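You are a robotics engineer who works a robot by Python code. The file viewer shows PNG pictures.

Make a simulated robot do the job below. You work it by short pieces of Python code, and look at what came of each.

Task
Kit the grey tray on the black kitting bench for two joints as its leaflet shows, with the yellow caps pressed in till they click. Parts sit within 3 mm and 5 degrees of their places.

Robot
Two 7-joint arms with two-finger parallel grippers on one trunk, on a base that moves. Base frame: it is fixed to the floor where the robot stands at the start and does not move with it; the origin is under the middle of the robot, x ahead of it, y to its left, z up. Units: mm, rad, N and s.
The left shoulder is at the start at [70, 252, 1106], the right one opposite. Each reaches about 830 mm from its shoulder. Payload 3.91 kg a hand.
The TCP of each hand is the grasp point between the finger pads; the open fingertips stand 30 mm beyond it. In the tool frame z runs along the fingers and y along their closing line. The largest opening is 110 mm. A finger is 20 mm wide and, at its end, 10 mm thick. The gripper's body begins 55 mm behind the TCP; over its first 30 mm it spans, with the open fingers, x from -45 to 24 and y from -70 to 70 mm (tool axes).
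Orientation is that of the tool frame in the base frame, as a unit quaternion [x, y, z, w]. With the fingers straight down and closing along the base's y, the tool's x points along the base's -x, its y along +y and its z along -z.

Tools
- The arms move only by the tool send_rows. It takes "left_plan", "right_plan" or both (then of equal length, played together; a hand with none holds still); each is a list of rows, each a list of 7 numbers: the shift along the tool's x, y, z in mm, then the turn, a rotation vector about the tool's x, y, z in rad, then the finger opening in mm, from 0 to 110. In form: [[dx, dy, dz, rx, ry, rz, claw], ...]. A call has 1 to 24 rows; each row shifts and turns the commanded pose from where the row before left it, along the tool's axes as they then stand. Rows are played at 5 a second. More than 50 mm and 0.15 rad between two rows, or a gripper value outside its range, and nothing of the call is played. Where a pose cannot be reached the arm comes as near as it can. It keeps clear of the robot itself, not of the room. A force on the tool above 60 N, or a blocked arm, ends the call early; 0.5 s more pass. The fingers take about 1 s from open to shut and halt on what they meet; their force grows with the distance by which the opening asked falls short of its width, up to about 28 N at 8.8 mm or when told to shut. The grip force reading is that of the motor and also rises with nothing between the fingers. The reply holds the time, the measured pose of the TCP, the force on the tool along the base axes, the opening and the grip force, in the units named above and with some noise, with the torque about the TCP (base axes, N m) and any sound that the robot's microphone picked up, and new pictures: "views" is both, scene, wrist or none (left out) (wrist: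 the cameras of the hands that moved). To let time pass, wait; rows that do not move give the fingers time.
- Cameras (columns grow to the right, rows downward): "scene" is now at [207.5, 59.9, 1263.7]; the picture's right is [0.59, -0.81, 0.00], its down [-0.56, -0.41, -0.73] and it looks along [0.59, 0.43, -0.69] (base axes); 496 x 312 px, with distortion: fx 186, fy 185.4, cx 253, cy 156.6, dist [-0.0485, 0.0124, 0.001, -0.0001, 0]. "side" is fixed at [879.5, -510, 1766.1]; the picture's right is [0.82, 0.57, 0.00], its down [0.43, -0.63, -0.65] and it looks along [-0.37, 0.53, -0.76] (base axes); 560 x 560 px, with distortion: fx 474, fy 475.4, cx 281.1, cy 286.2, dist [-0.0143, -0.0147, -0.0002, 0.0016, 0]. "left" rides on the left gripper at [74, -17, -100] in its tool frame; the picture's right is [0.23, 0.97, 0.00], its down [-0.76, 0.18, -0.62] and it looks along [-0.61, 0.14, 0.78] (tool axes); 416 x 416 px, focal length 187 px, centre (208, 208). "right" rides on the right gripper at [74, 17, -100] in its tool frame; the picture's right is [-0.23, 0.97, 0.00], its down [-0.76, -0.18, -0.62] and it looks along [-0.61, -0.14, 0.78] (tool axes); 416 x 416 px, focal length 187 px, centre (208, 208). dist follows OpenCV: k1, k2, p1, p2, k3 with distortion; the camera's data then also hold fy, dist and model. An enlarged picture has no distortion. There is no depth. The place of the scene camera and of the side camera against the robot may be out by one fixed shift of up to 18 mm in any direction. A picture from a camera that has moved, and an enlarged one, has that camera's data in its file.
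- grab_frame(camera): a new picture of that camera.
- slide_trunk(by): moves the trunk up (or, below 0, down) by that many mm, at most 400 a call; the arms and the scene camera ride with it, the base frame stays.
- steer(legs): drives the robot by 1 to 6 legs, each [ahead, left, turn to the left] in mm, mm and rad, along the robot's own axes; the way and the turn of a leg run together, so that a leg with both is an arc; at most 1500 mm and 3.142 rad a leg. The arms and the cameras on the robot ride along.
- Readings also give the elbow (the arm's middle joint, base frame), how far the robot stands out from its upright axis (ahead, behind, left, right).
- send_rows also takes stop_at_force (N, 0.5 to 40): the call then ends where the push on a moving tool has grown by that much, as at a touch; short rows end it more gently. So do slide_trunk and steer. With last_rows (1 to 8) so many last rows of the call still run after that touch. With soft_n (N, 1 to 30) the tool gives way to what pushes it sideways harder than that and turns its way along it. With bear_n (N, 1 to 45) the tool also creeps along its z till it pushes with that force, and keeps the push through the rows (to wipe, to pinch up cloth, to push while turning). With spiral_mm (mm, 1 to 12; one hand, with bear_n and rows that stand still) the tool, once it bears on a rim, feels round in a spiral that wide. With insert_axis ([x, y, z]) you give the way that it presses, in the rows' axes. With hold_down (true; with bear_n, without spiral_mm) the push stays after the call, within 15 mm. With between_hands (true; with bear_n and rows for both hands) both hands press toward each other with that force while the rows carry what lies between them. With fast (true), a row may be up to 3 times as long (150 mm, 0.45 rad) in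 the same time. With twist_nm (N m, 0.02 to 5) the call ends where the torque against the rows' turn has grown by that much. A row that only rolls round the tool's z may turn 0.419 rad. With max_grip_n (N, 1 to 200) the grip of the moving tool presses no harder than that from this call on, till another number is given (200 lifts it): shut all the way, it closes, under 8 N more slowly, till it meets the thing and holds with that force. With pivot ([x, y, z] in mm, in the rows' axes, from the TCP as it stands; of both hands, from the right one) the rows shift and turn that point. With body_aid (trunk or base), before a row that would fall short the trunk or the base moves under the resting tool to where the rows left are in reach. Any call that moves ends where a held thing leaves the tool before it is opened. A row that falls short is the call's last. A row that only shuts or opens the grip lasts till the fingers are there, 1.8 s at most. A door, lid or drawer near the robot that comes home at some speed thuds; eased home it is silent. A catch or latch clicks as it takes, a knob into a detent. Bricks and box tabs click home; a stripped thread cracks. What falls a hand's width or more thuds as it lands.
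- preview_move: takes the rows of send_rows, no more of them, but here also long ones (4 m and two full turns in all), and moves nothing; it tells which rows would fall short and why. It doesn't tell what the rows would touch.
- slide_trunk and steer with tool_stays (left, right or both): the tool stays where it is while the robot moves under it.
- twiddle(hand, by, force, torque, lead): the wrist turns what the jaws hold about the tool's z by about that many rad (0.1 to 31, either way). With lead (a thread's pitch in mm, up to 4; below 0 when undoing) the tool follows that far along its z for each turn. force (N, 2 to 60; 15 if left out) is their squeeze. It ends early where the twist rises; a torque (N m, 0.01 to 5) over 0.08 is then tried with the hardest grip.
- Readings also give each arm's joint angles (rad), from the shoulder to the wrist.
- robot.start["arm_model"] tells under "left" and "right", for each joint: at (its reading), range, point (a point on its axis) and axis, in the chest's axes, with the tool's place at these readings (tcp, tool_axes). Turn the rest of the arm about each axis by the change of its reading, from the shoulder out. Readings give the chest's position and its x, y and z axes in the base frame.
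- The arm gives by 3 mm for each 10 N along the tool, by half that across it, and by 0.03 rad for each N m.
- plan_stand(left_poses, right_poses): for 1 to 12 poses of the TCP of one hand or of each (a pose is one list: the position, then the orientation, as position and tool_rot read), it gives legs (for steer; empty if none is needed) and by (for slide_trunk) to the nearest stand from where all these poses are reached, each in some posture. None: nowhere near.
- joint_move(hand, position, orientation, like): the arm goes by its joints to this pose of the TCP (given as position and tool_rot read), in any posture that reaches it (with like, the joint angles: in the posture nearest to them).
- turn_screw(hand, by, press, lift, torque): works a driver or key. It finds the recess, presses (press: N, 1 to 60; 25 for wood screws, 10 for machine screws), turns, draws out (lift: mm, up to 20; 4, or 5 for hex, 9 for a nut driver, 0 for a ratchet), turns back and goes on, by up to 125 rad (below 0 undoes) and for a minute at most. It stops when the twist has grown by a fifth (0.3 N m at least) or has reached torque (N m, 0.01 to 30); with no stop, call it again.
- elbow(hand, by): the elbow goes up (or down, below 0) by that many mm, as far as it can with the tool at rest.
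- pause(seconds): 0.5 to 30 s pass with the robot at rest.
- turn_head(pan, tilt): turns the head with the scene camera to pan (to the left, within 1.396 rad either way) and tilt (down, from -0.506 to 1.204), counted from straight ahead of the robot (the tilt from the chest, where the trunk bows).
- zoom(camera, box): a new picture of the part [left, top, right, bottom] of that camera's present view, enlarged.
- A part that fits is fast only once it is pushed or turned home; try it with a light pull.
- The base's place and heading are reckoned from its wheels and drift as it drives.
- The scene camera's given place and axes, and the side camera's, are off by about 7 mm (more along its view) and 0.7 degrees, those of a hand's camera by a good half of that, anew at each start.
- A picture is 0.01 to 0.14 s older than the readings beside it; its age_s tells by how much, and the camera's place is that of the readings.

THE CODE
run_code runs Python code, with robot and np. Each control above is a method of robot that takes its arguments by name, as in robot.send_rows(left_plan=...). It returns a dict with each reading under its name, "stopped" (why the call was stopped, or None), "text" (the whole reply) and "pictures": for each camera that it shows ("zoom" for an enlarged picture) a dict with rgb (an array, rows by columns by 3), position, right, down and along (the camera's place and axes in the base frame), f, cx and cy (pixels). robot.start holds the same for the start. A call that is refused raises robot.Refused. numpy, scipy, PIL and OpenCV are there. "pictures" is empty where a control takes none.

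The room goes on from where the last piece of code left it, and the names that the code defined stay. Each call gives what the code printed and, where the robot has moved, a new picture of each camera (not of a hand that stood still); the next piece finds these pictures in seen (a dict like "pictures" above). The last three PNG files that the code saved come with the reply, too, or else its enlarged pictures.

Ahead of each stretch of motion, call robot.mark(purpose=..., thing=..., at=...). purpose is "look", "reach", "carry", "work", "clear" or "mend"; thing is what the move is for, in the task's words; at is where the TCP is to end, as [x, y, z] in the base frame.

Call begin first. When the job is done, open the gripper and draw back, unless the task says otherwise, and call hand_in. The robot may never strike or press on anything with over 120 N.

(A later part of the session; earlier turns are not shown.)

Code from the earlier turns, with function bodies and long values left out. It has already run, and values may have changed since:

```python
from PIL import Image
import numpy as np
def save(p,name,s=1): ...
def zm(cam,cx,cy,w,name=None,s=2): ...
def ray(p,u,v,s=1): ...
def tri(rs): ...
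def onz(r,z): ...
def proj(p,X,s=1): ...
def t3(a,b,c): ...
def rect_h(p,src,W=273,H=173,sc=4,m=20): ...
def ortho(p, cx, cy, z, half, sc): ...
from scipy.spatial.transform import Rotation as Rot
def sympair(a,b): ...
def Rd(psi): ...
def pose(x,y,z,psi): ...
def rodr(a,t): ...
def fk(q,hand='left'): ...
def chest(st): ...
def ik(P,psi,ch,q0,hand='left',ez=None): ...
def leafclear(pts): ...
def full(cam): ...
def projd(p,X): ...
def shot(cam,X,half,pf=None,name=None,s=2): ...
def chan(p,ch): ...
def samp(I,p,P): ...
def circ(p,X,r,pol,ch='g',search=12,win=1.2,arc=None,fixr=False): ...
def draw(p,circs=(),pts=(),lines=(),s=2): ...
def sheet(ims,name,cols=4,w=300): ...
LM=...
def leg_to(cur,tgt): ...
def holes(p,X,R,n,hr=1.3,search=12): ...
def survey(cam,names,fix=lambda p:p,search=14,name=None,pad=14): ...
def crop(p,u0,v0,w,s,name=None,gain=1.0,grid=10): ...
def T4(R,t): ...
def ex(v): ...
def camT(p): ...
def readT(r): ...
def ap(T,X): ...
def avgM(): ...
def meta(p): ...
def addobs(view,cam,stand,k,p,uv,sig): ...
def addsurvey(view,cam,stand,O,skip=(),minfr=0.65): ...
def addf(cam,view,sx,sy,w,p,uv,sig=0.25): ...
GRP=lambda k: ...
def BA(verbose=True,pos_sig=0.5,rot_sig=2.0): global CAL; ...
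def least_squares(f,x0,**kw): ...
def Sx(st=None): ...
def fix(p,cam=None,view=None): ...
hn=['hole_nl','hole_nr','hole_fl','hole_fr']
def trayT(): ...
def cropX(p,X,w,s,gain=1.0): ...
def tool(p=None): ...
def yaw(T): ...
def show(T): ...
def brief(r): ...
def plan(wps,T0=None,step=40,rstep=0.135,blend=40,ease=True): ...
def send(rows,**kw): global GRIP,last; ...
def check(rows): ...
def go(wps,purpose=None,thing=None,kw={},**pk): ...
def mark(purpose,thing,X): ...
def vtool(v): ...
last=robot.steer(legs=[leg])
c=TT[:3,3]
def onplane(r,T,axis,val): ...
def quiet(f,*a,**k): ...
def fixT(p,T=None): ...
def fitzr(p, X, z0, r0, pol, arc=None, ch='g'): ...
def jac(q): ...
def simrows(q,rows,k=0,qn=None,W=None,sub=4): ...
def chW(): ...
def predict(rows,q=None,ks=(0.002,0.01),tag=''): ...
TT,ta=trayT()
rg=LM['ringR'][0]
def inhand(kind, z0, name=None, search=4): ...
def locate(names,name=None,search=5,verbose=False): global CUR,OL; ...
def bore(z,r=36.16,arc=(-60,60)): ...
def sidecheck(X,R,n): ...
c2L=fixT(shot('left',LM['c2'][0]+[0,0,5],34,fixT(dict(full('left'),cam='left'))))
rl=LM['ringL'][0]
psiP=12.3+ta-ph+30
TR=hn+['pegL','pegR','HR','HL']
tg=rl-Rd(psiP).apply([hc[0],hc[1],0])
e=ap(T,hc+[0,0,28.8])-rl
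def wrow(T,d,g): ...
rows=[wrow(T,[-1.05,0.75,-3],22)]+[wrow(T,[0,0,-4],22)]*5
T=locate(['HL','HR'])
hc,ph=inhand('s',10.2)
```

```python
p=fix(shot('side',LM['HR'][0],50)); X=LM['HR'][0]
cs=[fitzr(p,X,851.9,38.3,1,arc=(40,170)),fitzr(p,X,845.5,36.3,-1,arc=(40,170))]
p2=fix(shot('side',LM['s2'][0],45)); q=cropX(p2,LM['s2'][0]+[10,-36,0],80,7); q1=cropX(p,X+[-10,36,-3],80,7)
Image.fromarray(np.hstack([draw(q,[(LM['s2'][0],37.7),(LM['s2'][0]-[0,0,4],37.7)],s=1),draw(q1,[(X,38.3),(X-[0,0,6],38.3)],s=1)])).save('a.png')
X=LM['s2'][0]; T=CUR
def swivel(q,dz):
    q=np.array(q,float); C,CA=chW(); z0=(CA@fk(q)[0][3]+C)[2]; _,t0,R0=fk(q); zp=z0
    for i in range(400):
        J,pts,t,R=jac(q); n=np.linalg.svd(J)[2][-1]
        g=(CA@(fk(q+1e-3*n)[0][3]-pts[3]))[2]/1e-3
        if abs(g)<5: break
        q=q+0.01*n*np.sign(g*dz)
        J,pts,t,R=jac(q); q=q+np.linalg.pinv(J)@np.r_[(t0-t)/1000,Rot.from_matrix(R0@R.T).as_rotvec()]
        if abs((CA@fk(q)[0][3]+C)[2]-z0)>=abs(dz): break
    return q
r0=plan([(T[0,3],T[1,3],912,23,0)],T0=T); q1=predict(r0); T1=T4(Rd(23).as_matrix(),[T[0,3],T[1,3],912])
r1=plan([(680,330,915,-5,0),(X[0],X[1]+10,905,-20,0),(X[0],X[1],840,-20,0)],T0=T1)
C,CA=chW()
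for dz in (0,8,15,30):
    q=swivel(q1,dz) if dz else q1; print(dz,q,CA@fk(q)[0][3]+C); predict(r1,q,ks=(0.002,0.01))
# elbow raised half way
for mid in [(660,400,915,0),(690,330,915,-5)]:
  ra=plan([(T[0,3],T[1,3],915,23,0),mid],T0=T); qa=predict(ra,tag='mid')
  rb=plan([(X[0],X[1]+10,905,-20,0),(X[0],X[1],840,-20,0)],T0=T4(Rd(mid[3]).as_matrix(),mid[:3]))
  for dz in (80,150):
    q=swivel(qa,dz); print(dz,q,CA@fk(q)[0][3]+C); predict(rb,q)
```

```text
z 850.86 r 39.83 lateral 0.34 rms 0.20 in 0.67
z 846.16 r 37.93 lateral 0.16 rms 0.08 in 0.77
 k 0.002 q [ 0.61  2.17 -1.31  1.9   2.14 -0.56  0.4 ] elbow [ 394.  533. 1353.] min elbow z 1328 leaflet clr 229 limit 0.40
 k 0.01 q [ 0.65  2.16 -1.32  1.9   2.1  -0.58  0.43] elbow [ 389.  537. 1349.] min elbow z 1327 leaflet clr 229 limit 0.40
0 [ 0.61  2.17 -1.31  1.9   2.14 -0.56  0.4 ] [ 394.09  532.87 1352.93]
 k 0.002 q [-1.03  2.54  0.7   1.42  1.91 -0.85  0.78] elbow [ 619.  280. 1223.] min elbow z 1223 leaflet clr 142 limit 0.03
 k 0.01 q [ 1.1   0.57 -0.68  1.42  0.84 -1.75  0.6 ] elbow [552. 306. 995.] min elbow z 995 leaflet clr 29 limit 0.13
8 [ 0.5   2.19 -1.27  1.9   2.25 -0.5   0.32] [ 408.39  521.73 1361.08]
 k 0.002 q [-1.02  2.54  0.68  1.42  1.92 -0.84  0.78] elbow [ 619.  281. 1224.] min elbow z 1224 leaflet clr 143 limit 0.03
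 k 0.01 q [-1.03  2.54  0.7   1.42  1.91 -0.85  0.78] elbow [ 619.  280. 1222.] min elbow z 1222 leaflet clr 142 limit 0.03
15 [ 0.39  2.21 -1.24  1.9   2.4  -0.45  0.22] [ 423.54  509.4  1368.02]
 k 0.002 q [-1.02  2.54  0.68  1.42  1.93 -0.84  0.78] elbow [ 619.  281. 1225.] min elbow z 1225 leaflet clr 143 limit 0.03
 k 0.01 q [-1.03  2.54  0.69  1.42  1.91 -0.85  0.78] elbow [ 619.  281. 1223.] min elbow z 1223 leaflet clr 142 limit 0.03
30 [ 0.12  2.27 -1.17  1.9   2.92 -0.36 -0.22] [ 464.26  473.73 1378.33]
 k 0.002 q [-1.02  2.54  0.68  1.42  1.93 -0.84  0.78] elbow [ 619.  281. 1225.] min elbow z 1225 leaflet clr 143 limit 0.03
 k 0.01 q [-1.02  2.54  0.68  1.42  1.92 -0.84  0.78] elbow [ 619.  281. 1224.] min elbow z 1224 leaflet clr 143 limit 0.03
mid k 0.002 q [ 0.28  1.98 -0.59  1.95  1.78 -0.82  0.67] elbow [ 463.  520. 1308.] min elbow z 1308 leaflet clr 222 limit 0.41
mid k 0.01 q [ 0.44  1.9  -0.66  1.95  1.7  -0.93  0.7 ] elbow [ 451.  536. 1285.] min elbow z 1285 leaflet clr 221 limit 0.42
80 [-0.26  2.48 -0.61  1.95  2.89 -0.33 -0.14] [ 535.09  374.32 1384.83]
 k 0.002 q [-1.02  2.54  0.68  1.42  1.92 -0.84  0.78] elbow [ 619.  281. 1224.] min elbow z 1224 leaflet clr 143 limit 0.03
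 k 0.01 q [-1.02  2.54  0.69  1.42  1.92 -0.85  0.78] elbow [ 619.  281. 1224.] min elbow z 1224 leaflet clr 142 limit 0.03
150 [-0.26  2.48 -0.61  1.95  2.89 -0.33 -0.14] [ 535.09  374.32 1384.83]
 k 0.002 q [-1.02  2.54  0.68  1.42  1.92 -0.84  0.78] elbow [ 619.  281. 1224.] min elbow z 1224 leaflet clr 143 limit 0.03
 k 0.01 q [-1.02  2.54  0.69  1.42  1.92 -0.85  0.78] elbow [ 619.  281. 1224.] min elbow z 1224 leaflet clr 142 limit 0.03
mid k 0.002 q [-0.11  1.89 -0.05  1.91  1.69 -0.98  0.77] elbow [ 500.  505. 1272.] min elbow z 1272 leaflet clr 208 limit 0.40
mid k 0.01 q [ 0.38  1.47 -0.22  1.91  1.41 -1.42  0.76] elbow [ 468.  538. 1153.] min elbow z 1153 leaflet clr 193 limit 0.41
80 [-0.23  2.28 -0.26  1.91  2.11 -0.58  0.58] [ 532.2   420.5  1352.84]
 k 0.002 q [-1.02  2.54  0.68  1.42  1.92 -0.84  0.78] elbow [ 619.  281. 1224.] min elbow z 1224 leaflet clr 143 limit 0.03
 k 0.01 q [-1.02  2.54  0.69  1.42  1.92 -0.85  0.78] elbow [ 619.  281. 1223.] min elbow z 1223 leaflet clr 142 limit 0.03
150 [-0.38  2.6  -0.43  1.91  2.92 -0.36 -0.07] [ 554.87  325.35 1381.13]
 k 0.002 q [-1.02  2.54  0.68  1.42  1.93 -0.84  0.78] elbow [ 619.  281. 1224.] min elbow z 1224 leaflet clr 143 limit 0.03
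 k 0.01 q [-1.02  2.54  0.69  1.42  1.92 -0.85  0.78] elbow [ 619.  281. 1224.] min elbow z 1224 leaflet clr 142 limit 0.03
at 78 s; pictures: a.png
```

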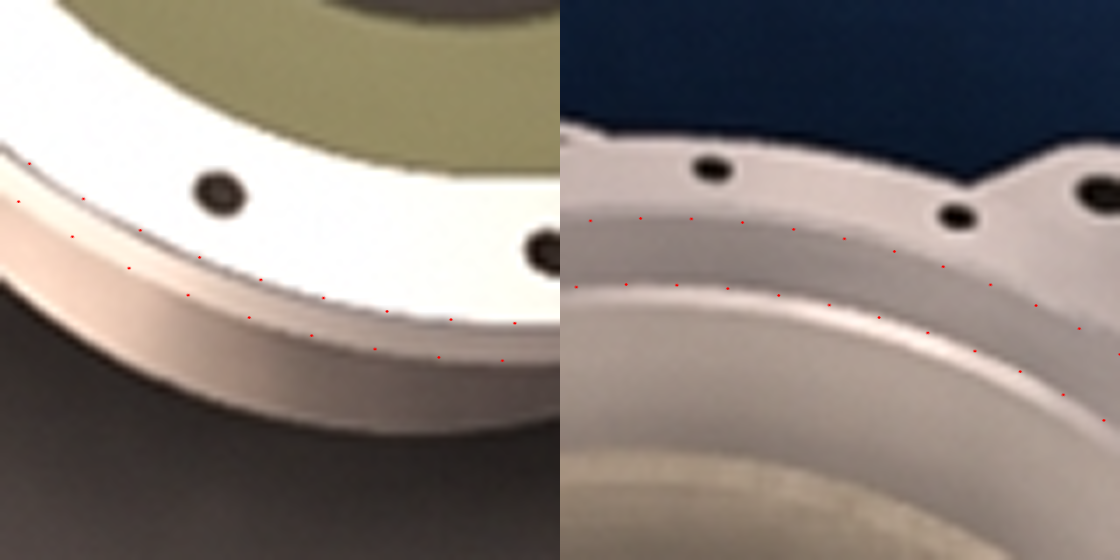

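```python
mark('clear','flanged sleeve',(T[0,3],T[1,3],905))
send([[0,0,0,0,0,0,0]])
rows=plan([(T[0,3],T[1,3],915,23,0),(685,300,912,-8,0)],T0=T,blend=22); print(np.round(rows[:3],1)); predict(rows)
if check(rows):
    mark('reach','flanged sleeve',(X[0],X[1],840)); send(rows)
    rows=plan([(X[0]-2,X[1]+10,902,-25,0),(X[0],X[1],876,-26,0)],blend=22); full_=rows+[[0,0,12,0,0,0,0]]*3
    predict(full_,ks=(0.002,0.01,0.03)); check(full_)
    LM['SL']=[np.array([rl[0],rl[1],849.9]),33.6,12,'H']
    Os=survey('side',['hole_nr','HL','SL'],fix=fix,search=3)
```

```text
stopped: None | t=78.9 position=[565.8, 563.8, 859.6] contact_force=[-0.2, 1.1, 0.5] wrist_torque=[0.03, 0.0, 0.0] grip_width=0.3 grasp_force=22.0 joint angles=[0.52, 2.04, -1.31, 1.84, 2.08, -0.45, 0.46] elbow=[414.6, 541.6, 1319.9] chest position=[152.4, 47.0, 1199.7]
  > left_mean force: [0.19, -0.2, -0.19]
  > left joints allow a turn about the tool's z of: [3.491, -3.142]
tool [569.43 556.81 860.11] yaw 23.19 tilt [0.14 0.  ]
[[ -0.   -0.  -14.5  -0.    0.    0.    0. ]
 [ -0.1  -3.3 -31.9  -0.    0.    0.    0. ]
 [ -0.9 -37.1  -7.9   0.    0.    0.1   0. ]]
 k 0.002 q [-0.25  1.96  0.06  1.94  1.7  -0.93  0.81] elbow [ 518.  485. 1282.] min elbow z 1280 leaflet clr 196 limit 0.40
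 k 0.01 q [ 0.49  1.31 -0.23  1.94  1.3  -1.58  0.76] elbow [ 473.  524. 1106.] min elbow z 1106 leaflet clr 174 limit 0.41
10 rows: every row is in reach
stopped: None | t=81.4 position=[684.6, 306.8, 910.6] contact_force=[-0.5, -0.9, -0.6] wrist_torque=[-0.01, 0.04, -0.01] grip_width=0.3 grasp_force=22.2 joint angles=[-0.26, 2.01, 0.04, 1.94, 1.74, -0.88, 0.8] elbow=[516.7, 481.7, 1293.5] chest position=[152.2, 47.1, 1200.0]
  > left joints allow a turn about the tool's z of: [3.84, -2.793]
tool [686.74 299.11 911.07] yaw -8.04 tilt [-0.01  0.15]
 k 0.002 q [-1.04  2.54  0.72  1.43  1.9  -0.86  0.68] elbow [ 619.  280. 1221.] min elbow z 1221 leaflet clr 141 limit 0.03
 k 0.01 q [-1.04  2.54  0.72  1.43  1.89 -0.86  0.68] elbow [ 619.  280. 1221.] min elbow z 1221 leaflet clr 141 limit 0.03
 k 0.03 q [-1.04  2.54  0.72  1.43  1.89 -0.86  0.68] elbow [ 619.  280. 1221.] min elbow z 1221 leaflet clr 141 limit 0.03
12 rows: every row is in reach
side hole_nr [449.44 399.28 858.43] d [-0.07  0.05] r 3.43 rms 0.05 in 1.00 ph 0.0
side HL [570.2  559.34 851.9 ] d [-0.49  0.96] r 42.02 rms 0.18 in 0.50 ph 8.0
side SL [570.53 557.92 849.9 ] d [-0.16 -0.45] r 33.60 rms 0.11 in 0.42 ph 11.8
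at 81 s; pictures: scene, left, side, 432_zoom.png, 433_zoom.png, 434_zoom.png
```

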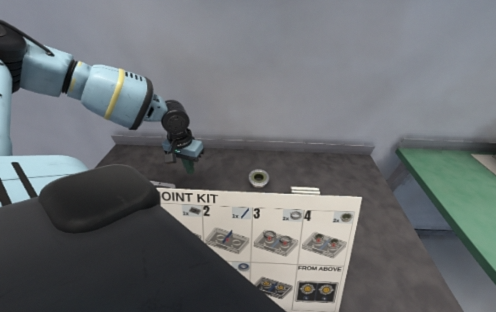

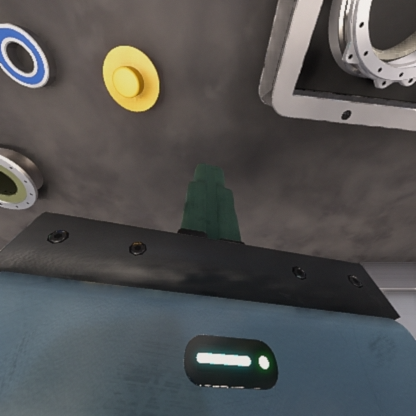

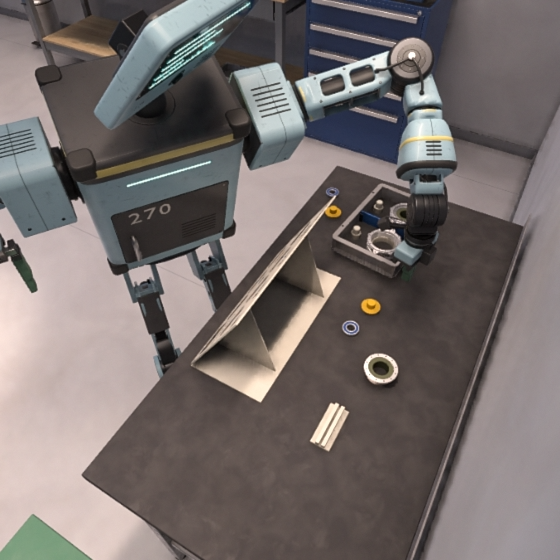

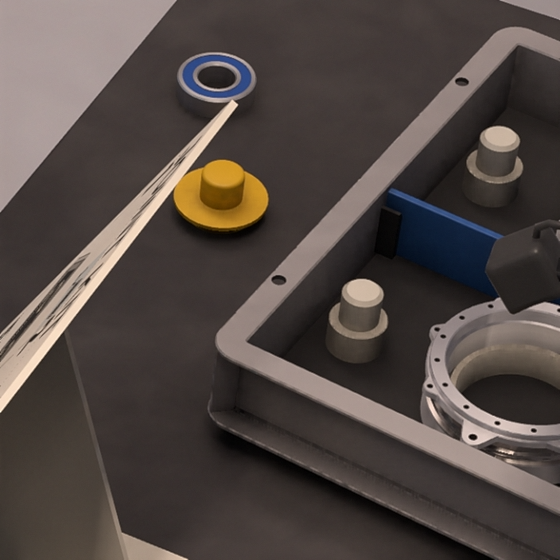

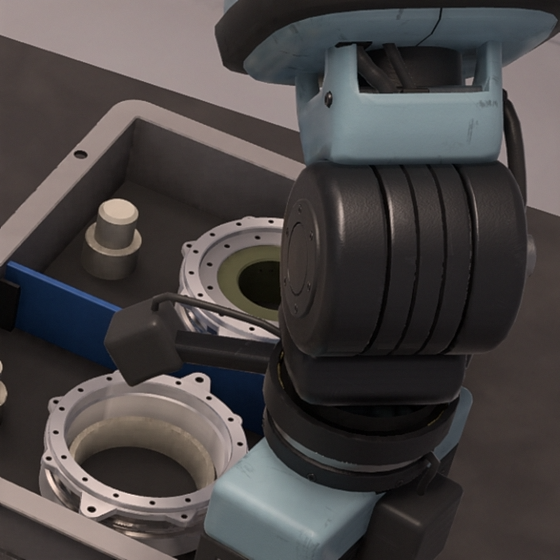

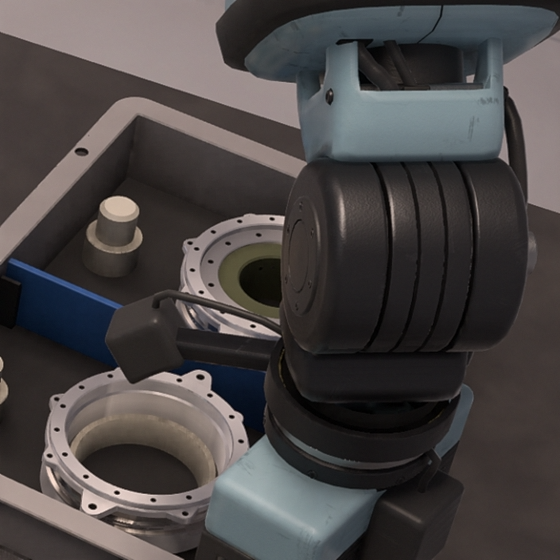

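```python
T=locate(['c2','b2','hole_fr','s2']); addsurvey('l9','left',2,OL)
c2M=fixT(shot('left',LM['c2'][0]+[0,0,5],34,fixT(dict(full('left'),cam='left'))))
rows=plan([(X[0]-2,X[1]+10,902,-12,0),(X[0],X[1],876,-12,0)],T0=T,blend=22)
if check(rows+[[0,0,12,0,0,0,0]]*3):
    send(rows); T=locate(['s2','b2'],verbose=True)
    if 's2' in OL and last['left_elbow'][2]>1180:
        send(plan([(X[0],X[1],864,-12,0),(X[0],X[1],840,-12,0)],T0=T,step=12,blend=4)+[[0,0,0,0,0,0,22]])
        hc,ph=inhand('s',10.5,'a.png')
```

```text
located on ['c2', 'hole_fr'] corr [-0.23  0.89 -0.56 -0.19  0.04 -0.47] maxres 0.01 -> [687.09 299.95 911.63] yaw -8.02 tilt [-0.01  0.16]
12 rows: every row is in reach
stopped: None | t=83.6 position=[746.3, 76.1, 874.6] contact_force=[0.6, -0.6, -0.8] wrist_torque=[-0.02, -0.01, -0.01] grip_width=0.3 grasp_force=21.9 joint angles=[-0.96, 2.52, 0.73, 1.48, 1.91, -0.92, 0.93] elbow=[611.7, 292.5, 1243.5] chest position=[152.5, 47.0, 1199.3]
  > left joints allow a turn about the tool's z of: [3.84, -2.094]
tool [744.23  68.6  875.34] yaw -11.94 tilt [-0.33  0.08]
left s2 [744.11  68.07 829.37] d [-1.74 -1.27] r 33.60 rms 0.10 in 0.67 ph 8.3
located on ['s2'] corr [-1.32  1.57 -0.21 -0.18 -0.16 -0.  ] maxres 0.01 -> [745.85  69.86 875.54] yaw -11.94 tilt [-0.32  0.09]
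stopped: None | t=89.7 position=[744.5, 75.8, 839.1] contact_force=[0.5, -1.1, 0.1] wrist_torque=[-0.08, -0.01, -0.02] grip_width=13.5 grasp_force=0.0 joint angles=[-1.03, 2.55, 0.72, 1.44, 1.89, -0.86, 0.94] elbow=[615.3, 282.1, 1223.5] chest position=[152.6, 46.9, 1199.2]
  > left joints allow a turn about the tool's z of: [3.84, -2.094]
tool [744.62  68.43 840.28] yaw -11.82 tilt [ 0.18 -0.45]
in hand at given z [ 0.58 -0.36 10.5 ] by size [ 0.08 -0.24 11.29] r 33.36 rms 0.22 in 0.75 ph 19.59
at 90 s; pictures: scene, left, side, a.png
```

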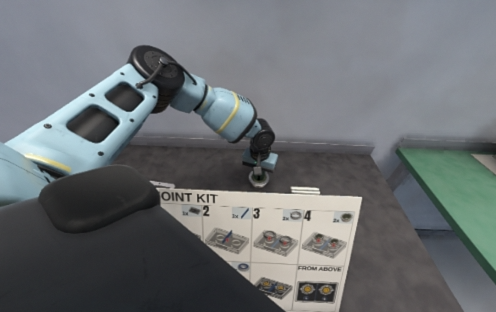

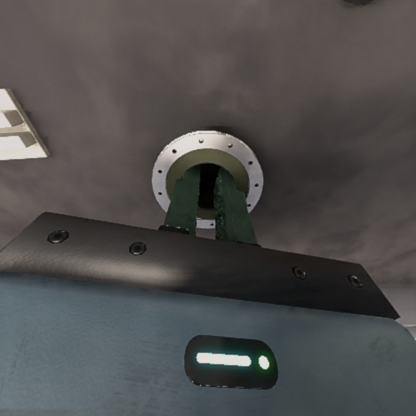

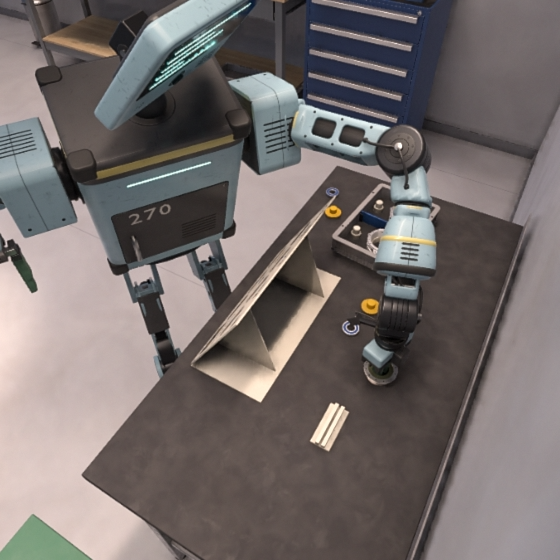

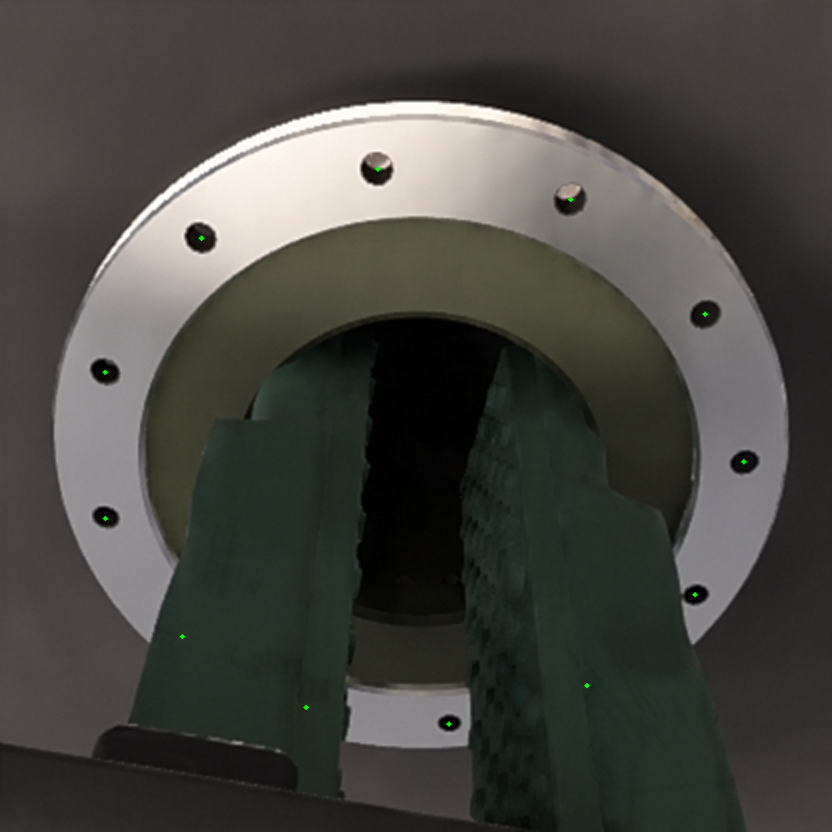

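```python
psiP=12.3+ta-ph; tg=rg-Rd(psiP).apply([hc[0],hc[1],0]); T=tool(); T[:2,3]+=[1.0,1.1]
rows=plan([(T[0,3]-2,T[1,3]+6,895,-12,22),(685,295,920,-9),(tg[0]+5,tg[1]-5,919,psiP),(tg[0],tg[1],899,psiP)],T0=T,blend=45,step=36); predict(rows)
if check(rows):
    mark('carry','flanged sleeve',(tg[0],tg[1],861))
    send(rows); hc,ph=inhand('s',11.2); T=locate(['hole_nr','hole_fr','pegR','HR','HL'],name='a.png',verbose=True); sidecheck(ap(T,hc),33.6,12)
    print('offset',ap(T,hc+[0,0,28.8])-rg)
    shot('side',[rg[0],rg[1],865],70,name='b.png')
```

```text
k 0.002 q [-0.48  0.89  0.85  2.21  1.15 -1.74  0.44] elbow [ 300.  562. 1049.] min elbow z 1049 leaflet clr 145 limit 0.03
 k 0.01 q [-0.41  0.85  0.83  2.21  1.12 -1.8   0.41] elbow [ 298.  553. 1032.] min elbow z 1032 leaflet clr 145 limit 0.03
15 rows: every row is in reach
stopped: None | t=95.8 position=[565.3, 425.4, 899.1] contact_force=[-0.2, 0.0, -2.0] wrist_torque=[0.02, -0.03, -0.02] grip_width=13.5 grasp_force=0.2 joint angles=[-0.53, 0.91, 0.86, 2.21, 1.16, -1.7, 0.45] elbow=[290.2, 568.9, 1059.3] chest position=[152.6, 47.1, 1199.8]
  > left joints allow a turn about the tool's z of: [3.491, -2.618]
tool [567.99 420.16 898.66] yaw -7.63 tilt [0.05 0.22]
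in hand at given z [-0.03 -0.39 11.2 ] by size [-0.1  -0.37 11.31] r 33.57 rms 0.18 in 0.75 ph 19.34
left hole_fr [640.78 403.31 858.43] d [1.88 4.57] r 4.13 rms 0.12 in 0.32 ph 0.0
left pegR [482.02 420.46 854.11] d [-1.34 -0.19] r 7.69 rms 0.01 in 1.00 ph 0.0
left HR [569.26 420.53 851.9 ] d [-1.06  0.14] r 42.10 rms 0.04 in 0.44 ph 7.4
left HL [569.55 558.65 851.9 ] d [-1.14  0.28] r 42.17 rms 0.07 in 0.88 ph 8.0
located on ['pegR', 'HR', 'HL'] corr [-1.21  0.2   0.39 -0.39 -0.14  0.58] maxres 0.17 -> [569.29 420.12 898.56] yaw -7.67 tilt [0.05 0.26]
side sees [569.   420.68 887.26] d [-0.34  0.89] r 33.69 rms 0.26 in 0.83 ph 11.90
offset [-0.95 -0.48 23.52]
at 98 s; pictures: scene, left, side, a.png, b.png
```

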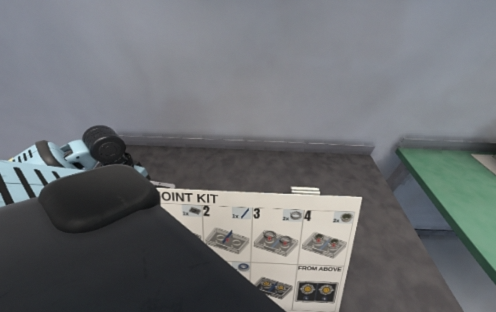

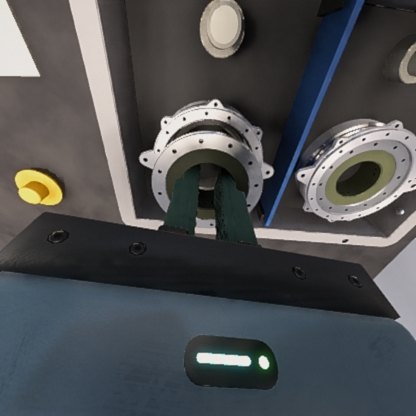

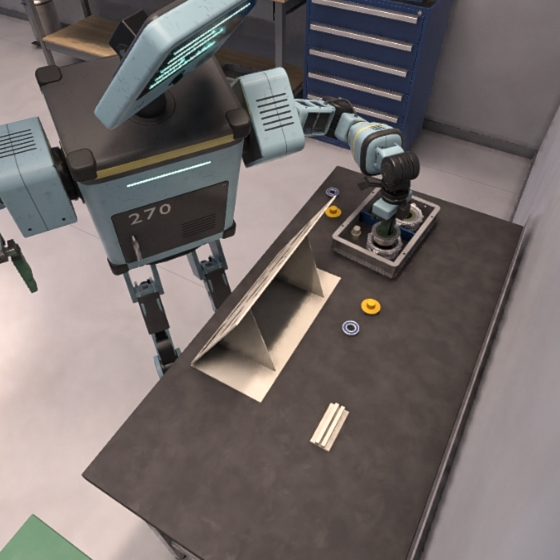

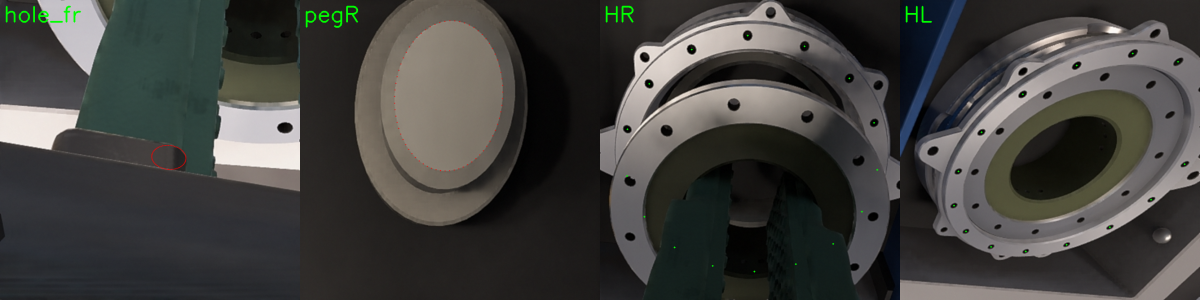

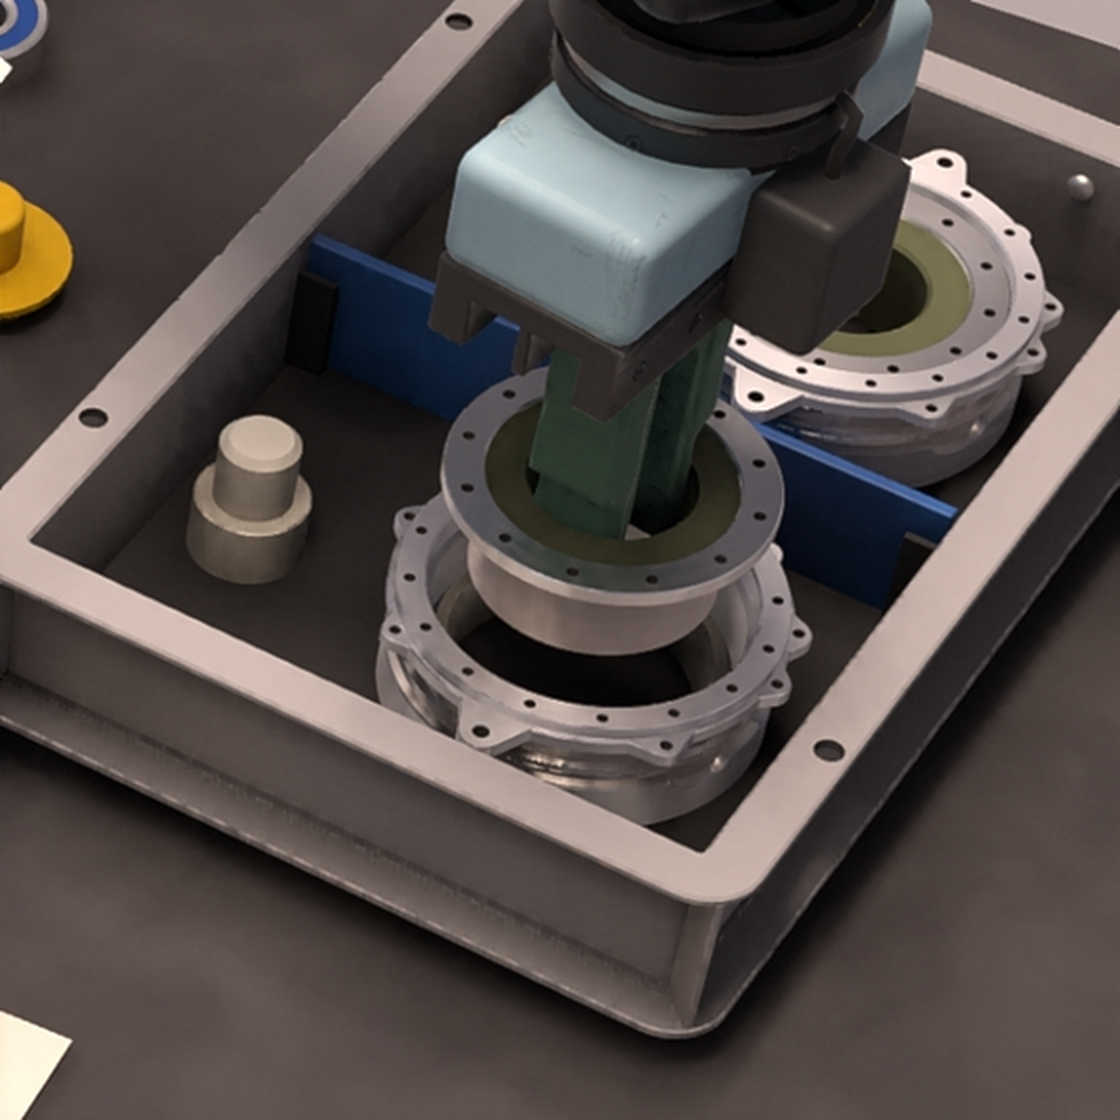

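```python
send([wrow(T,[0.4,0.15,-7],22),wrow(T,[0.4,0.15,-8],22),wrow(T,[0,0,-4.5],22)])
T=locate(['pegR','HR','HL']); e=ap(T,hc+[0,0,28.8])-rg; print('offset',e)
if np.linalg.norm(e[:2])<2.2 and len(OL)>=2:
    dz=T[2,3]-856.5
    send([wrow(T,[-0.75*e[0],-0.75*e[1],-3],22)]+[wrow(T,[0,0,-(dz-3)/5],22)]*5,stop_at_force=7)
    T=locate(['pegR','HL','HR']); hc,ph=inhand('s',11.2); print('sleeve top',ap(T,hc),'phase',(yaw(T)+ph-ta)%30); sidecheck(ap(T,hc),33.6,12)
shot('side',[rg[0],rg[1],865],70,name='b.png')
cS=fix(shot('side',LM['c2'][0],30)); cS1=fix(shot('side',LM['c1'][0],30))
sheet([draw(c2L),draw(c2M),cropX(cS,LM['c2'][0]+[0,0,3],140,4,1.5)['rgb'],cropX(cS1,LM['c1'][0]+[0,0,3],140,4,1.5)['rgb']],'a.png',2,560)
```

```text
stopped: None | t=100.8 position=[566.8, 427.4, 878.4] contact_force=[-0.4, 0.2, -1.0] wrist_torque=[-0.03, -0.02, 0.01] grip_width=13.5 grasp_force=0.1 joint angles=[-0.53, 0.9, 0.8, 2.18, 1.13, -1.65, 0.44] elbow=[289.3, 566.1, 1057.2] chest position=[152.4, 47.2, 1199.8]
  > left joints allow a turn about the tool's z of: [3.491, -2.793]
tool [570.59 421.2  878.92] yaw -7.67 tilt [0.1  0.18]
located on ['HR', 'HL'] corr [-0.08 -0.08 -0.12 -0.1   0.01 -0.08] maxres 0.00 -> [570.69 421.13 879.27] yaw -7.67 tilt [0.12 0.19]
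offset [0.51 0.49 4.23]
stopped: stopped in row 6 (left hand): the force on the tool changed by as much as was asked; the commanded pose now lies on the row's line, as far along as the tool got | t=103.8 position=[565.5, 426.2, 861.1] contact_force=[-3.0, 0.2, 0.3] wrist_torque=[-0.05, 0.04, -0.05] grip_width=13.4 grasp_force=0.0 joint angles=[-0.52, 0.9, 0.74, 2.15, 1.1, -1.6, 0.44] elbow=[290.6, 563.2, 1054.0] chest position=[151.9, 47.1, 1199.8]
  > left joints allow a turn about the tool's z of: [3.491, -2.793]
  > stopped in row 6 (left hand): the force on the tool changed by as much as was asked; the commanded pose now lies on the row's line, as far along as the tool got
tool [571.21 419.83 860.07] yaw -7.70 tilt [-0.    0.05]
located on ['HL', 'HR'] corr [ 0.7   0.83 -0.23 -0.78  0.12  0.49] maxres 0.01 -> [570.73 420.67 860.31] yaw -7.74 tilt [-0.    0.12]
in hand at given z [ 0.02 -0.28 11.2 ] by size [-0.05 -0.26 11.32] r 33.56 rms 0.14 in 0.75 ph 19.25
sleeve top [570.74 420.43 848.99] phase 11.658251238563889
side sees [570.24 421.39 848.99] d [-0.5   0.96] r 33.68 rms 0.18 in 0.83 ph 11.67
at 106 s; pictures: scene, left, side, b.png, a.png
```

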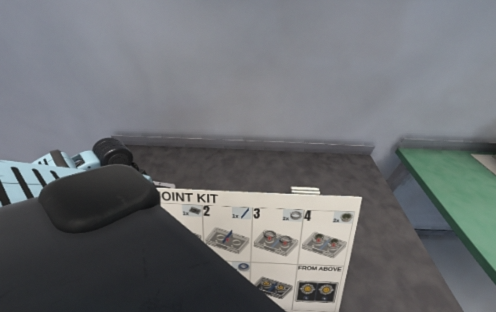

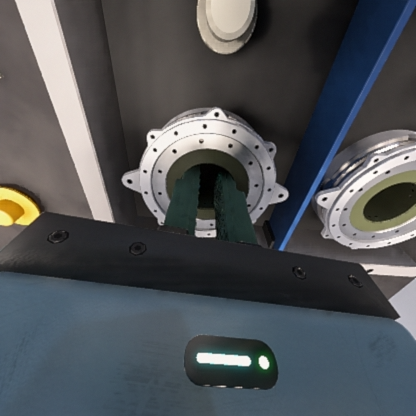

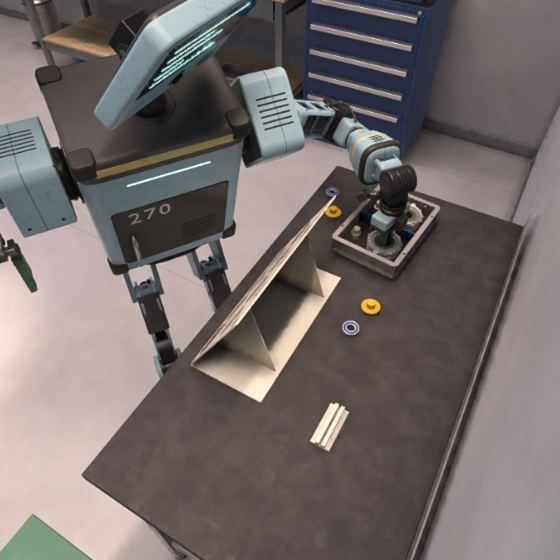

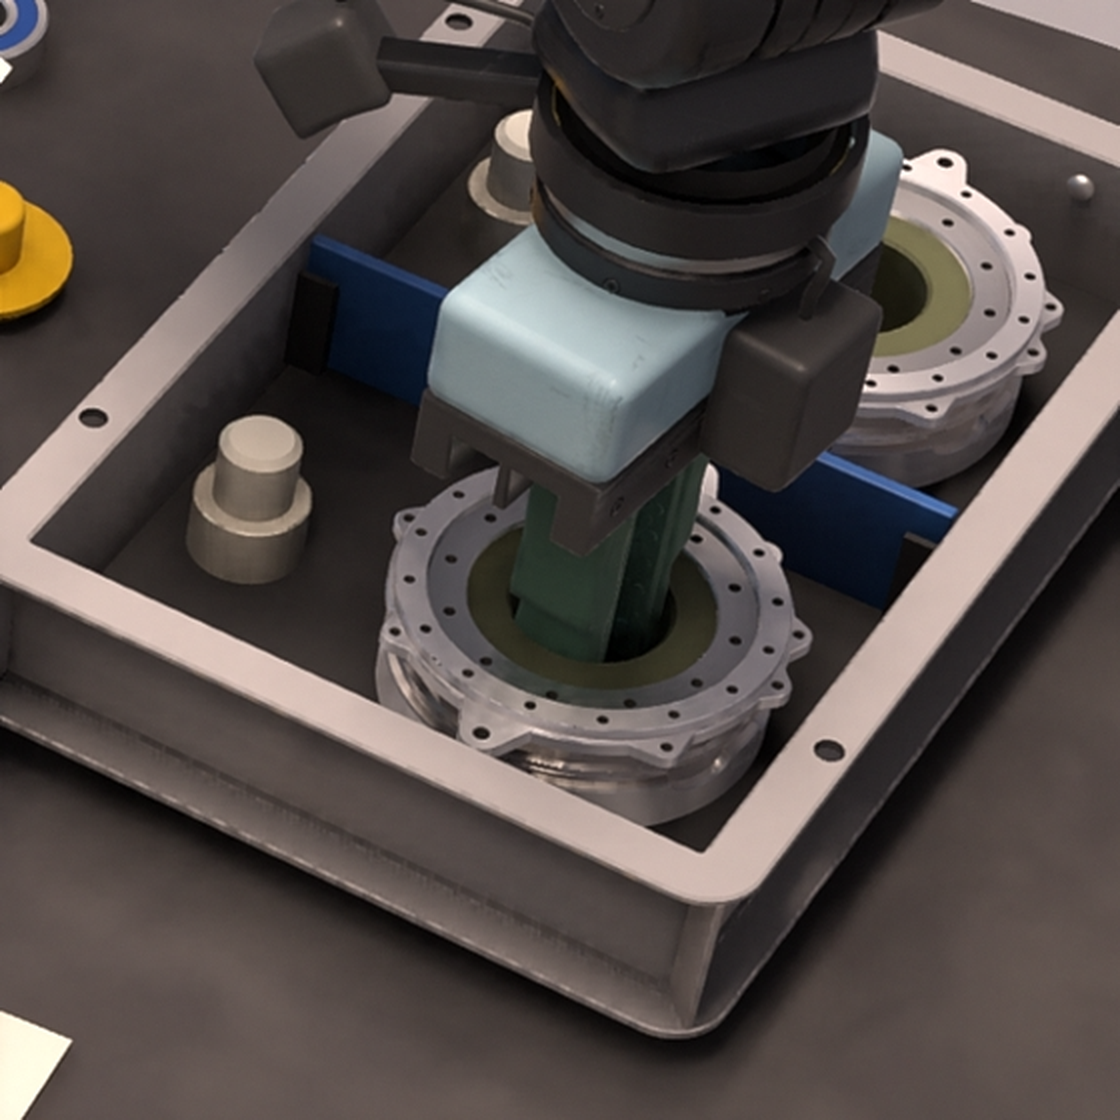

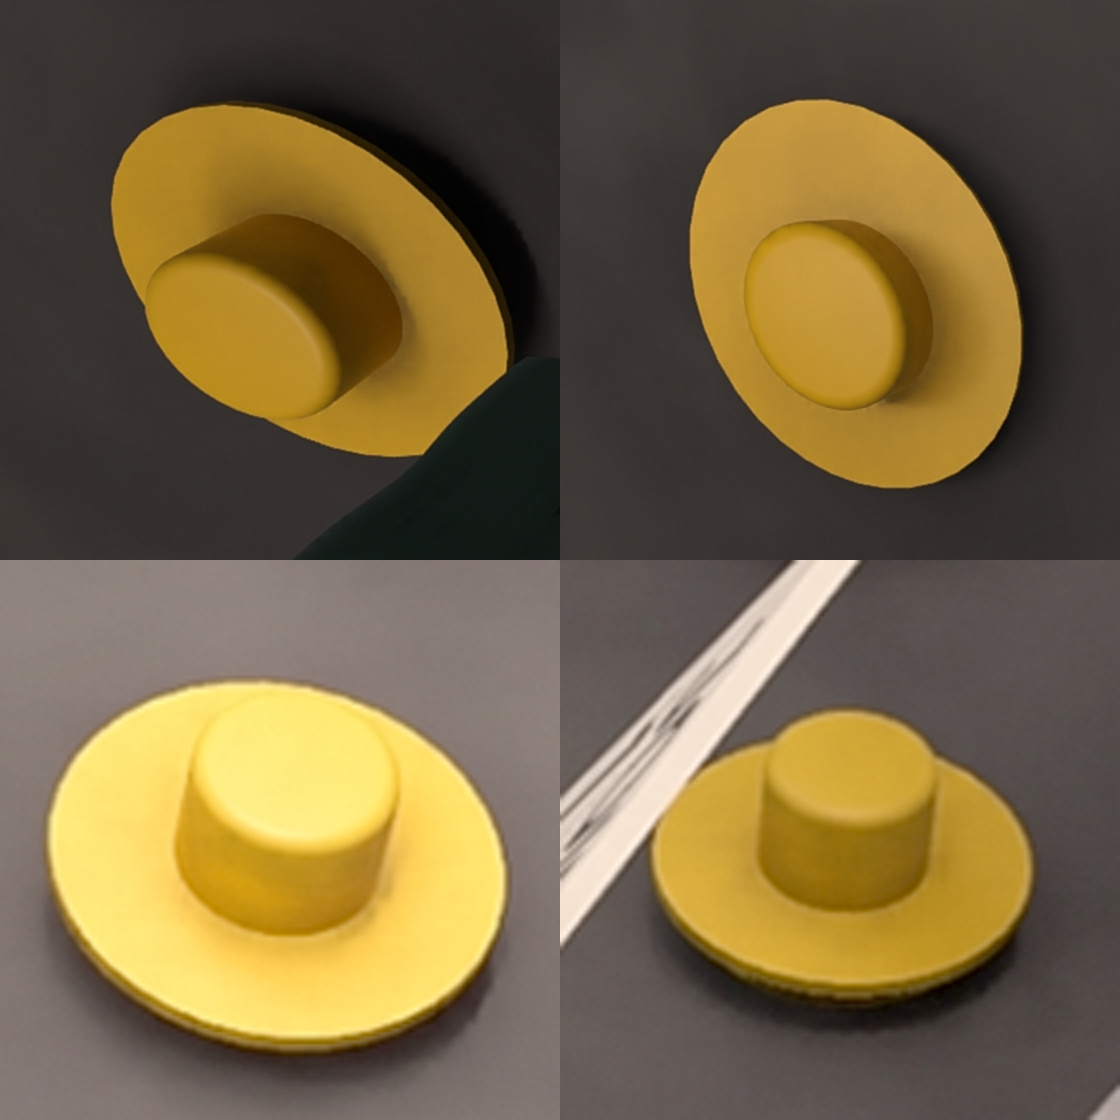

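```python
T=CUR
P_={k:LM[k][0] for k in ['c1','c2','b1','b2','pegL','pegR','ringL','ringR']}
def seq(order,q=None,k=0.0015,T0=None):
    q=np.array(last['left_joint angles']) if q is None else q; T0=T if T0 is None else T0; cur=np.array([*T0[:3,3],yaw(T0)])
    for nm,z,ps in order:
        X=P_[nm]; w=[(cur[0],cur[1],912,cur[3],30)]
        if (X[1]<300)!=(cur[1]<300): w.append((650,330,912,(ps+cur[3])/2))
        w+=[(X[0],X[1],908,ps),(X[0],X[1],z,ps)]
        q=predict(plan(w,T0=T4(Rd(cur[3]).as_matrix(),cur[:3]),blend=25),q,ks=(k,),tag=nm); cur=np.array([X[0],X[1],z,ps])
seq([('c2',842,-60),('ringR',884,-20),('c1',842,0),('ringL',884,0),('b1',833,0),('pegL',868,0),('b2',833,-60),('pegR',868,0)])
print()
seq([('c1',842,0),('ringL',884,0),('c2',842,-60),('ringR',884,-20),('b2',833,-60),('pegR',868,0),('b1',833,0),('pegL',868,0)])
```

```text
c2 k 0.0015 q [-0.74  2.06  0.41  2.03  1.43 -0.82  0.32] elbow [ 564.  438. 1244.] min elbow z 1056 leaflet clr 140 limit 0.29
ringR k 0.0015 q [-0.46  0.87  0.8   2.19  1.11 -1.72  0.2 ] elbow [ 297.  558. 1042.] min elbow z 1042 leaflet clr 141 limit 0.25
c1 k 0.0015 q [-0.75  0.12  1.04  2.4   0.93 -1.62 -0.03] elbow [  64.  453. 1034.] min elbow z 1034 leaflet clr 176 limit 0.03
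ringL k 0.0015 q [-0.54  0.79  1.06  1.87  1.13 -1.7   0.1 ] elbow [ 264.  560. 1047.] min elbow z 1038 leaflet clr 226 limit 0.04
b1 k 0.0015 q [-0.76  0.02  1.22  2.18  1.01 -1.57 -0.37] elbow [  43.  430. 1039.] min elbow z 1039 leaflet clr 226 limit 0.22
pegL k 0.0015 q [-0.64  0.53  1.14  2.06  1.08 -1.69  0.01] elbow [ 178.  534. 1034.] min elbow z 1034 leaflet clr 231 limit 0.23
b2 k 0.0015 q [-0.86  2.37  0.5   1.97  1.49 -0.73  0.54] elbow [ 605.  341. 1254.] min elbow z 1038 leaflet clr 135 limit 0.19
pegR k 0.0015 q [ 0.55  2.1  -1.29  2.4   1.07 -0.5   1.2 ] elbow [ 411.  536. 1334.] min elbow z 1219 leaflet clr 135 limit 0.07

c1 k 0.0015 q [-0.82  0.16  1.01  2.4   0.96 -1.55  0.02] elbow [  64.  468. 1054.] min elbow z 1051 leaflet clr 176 limit 0.03
ringL k 0.0015 q [-0.63  0.82  1.07  1.87  1.18 -1.63  0.12] elbow [ 263.  569. 1066.] min elbow z 1060 leaflet clr 228 limit 0.04
c2 k 0.0015 q [-0.78  2.03  0.47  2.03  1.42 -0.86  0.31] elbow [ 561.  445. 1237.] min elbow z 1069 leaflet clr 139 limit 0.30
ringR k 0.0015 q [-0.5   0.89  0.81  2.19  1.13 -1.68  0.22] elbow [ 298.  563. 1052.] min elbow z 1052 leaflet clr 140 limit 0.29
b2 k 0.0015 q [-0.87  2.36  0.52  1.97  1.48 -0.74  0.54] elbow [ 604.  345. 1251.] min elbow z 1054 leaflet clr 135 limit 0.20
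pegR k 0.0015 q [-0.55  0.55  0.87  2.4   0.97 -1.78  0.43] elbow [ 198.  525. 1009.] min elbow z 1009 leaflet clr 135 limit 0.07
b1 k 0.0015 q [-0.79  0.03  1.2   2.18  1.02 -1.54 -0.35] elbow [  41.  434. 1047.] min elbow z 1012 leaflet clr 153 limit 0.04
pegL k 0.0015 q [-0.68  0.54  1.13  2.06  1.1  -1.66  0.02] elbow [ 177.  538. 1043.] min elbow z 1043 leaflet clr 231 limit 0.23
at 106 s; pictures: none, as the robot has not moved
```

```python
mark('clear','flanged sleeve',(T[0,3],T[1,3],905))
send([[0,0,0,0,0,0,0]])
X=LM['c2'][0]
rows=plan([(T[0,3],T[1,3],914,-7.7,0),(T[0,3]+18,T[1,3]-42,914,-14,0),(X[0]-2,X[1]+14,904,-38,42),(X[0],X[1],876,-40,42)],T0=T,blend=20,step=34); print(np.round(rows,1)); predict(rows,ks=(0.0015,0.005))
if check(rows+[[0,0,11,0,0,0,40]]*3):
    mark('reach','yellow cap',(X[0],X[1],842)); send(rows)
    T=locate(['c2','b2'],name='a.png',verbose=True)
    LM['SR']=[np.array([rg[0],rg[1],849.9]),33.6,12,'H']
    Os=survey('side',['hole_nr','HL','SL','HR','SR'],fix=fix,search=3)
    shot('side',[c[0]+20,c[1],855],105,name='b.png')
```

```text
stopped: None | t=107.1 position=[568.8, 424.9, 861.3] contact_force=[-0.2, 0.5, 0.5] wrist_torque=[-0.02, 0.0, 0.03] grip_width=0.1 grasp_force=21.7 joint angles=[-0.51, 0.91, 0.74, 2.15, 1.1, -1.6, 0.44] elbow=[293.4, 561.4, 1055.2] chest position=[152.3, 47.0, 1199.8]
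  > left_mean force: [-0.84, 0.4, -0.1]
  > left joints allow a turn about the tool's z of: [3.491, -2.793]
tool [572.38 419.21 860.72] yaw -7.75 tilt [0.04 0.02]
[[  0.    0.  -11.7   0.   -0.   -0.    0. ]
 [ -0.1  -0.2 -26.2   0.   -0.    0.    0. ]
 [-12.1 -20.2 -15.8   0.   -0.    0.1   0. ]
 [-17.3 -27.    0.7   0.   -0.    0.1   3.3]
 [-18.3 -26.3   2.1   0.   -0.    0.1  12.2]
 [-20.6 -24.5   2.2   0.   -0.    0.1  21.5]
 [-22.8 -22.5   2.2   0.   -0.    0.1  30.8]
 [-24.4 -20.3   4.    0.   -0.    0.1  39.7]
 [-12.7 -10.6  17.5   0.   -0.    0.   42. ]
 [ -3.4  -3.1   9.1   0.   -0.    0.   42. ]]
 k 0.0015 q [-0.61  2.04  0.38  2.08  1.49 -0.89  0.63] elbow [ 553.  450. 1261.] min elbow z 1055 leaflet clr 136 limit 0.28
 k 0.005 q [-0.59  2.06  0.34  2.08  1.51 -0.86  0.63] elbow [ 555.  445. 1267.] min elbow z 1054 leaflet clr 135 limit 0.27
13 rows: every row is in reach
stopped: None | t=109.7 position=[637.8, 234.6, 875.4] contact_force=[-0.6, -0.3, 0.2] wrist_torque=[0.03, 0.03, -0.02] grip_width=42.7 grasp_force=0.1 joint angles=[-0.63, 2.0, 0.42, 2.08, 1.48, -0.92, 0.63] elbow=[543.6, 460.0, 1255.6] chest position=[151.8, 46.0, 1199.4]
  > left joints allow a turn about the tool's z of: [3.491, -2.269]
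tool [638.97 227.39 875.73] yaw -39.83 tilt [-0.03  0.01]
left c2 [637.51 227.51 810.25] d [-0.43  0.  ] r 23.98 rms 0.05 in 0.83 ph 0.0
left b2 [629.68 139.   812.46] d [-0.51  0.36] r 18.12 rms 0.03 in 0.87 ph 0.0
located on ['c2'] corr [-0.31  0.27 -0.04 -0.05 -0.06  0.  ] maxres 0.00 -> [639.38 227.4  875.77] yaw -39.83 tilt [-0.03  0.01]
side hole_nr [449.5  399.25 858.43] d [-0.01  0.02] r 3.41 rms 0.06 in 1.00 ph 0.0
side HL [570.92 560.58 851.9 ] d [0.23 2.2 ] r 41.52 rms 0.28 in 0.19 ph 6.1
side SL [570.63 558.01 849.9 ] d [-0.06 -0.37] r 33.52 rms 0.07 in 0.42 ph 12.2
side HR [570.31 420.39 851.9 ] d [0. 0.] r 42.00 rms 9.00 in 0.00 ph 0.0
side SR [570.31 420.39 849.9 ] d [0. 0.] r 33.60 rms 9.00 in 0.00 ph 0.0
at 110 s; pictures: scene, left, side, a.png, b.png
```

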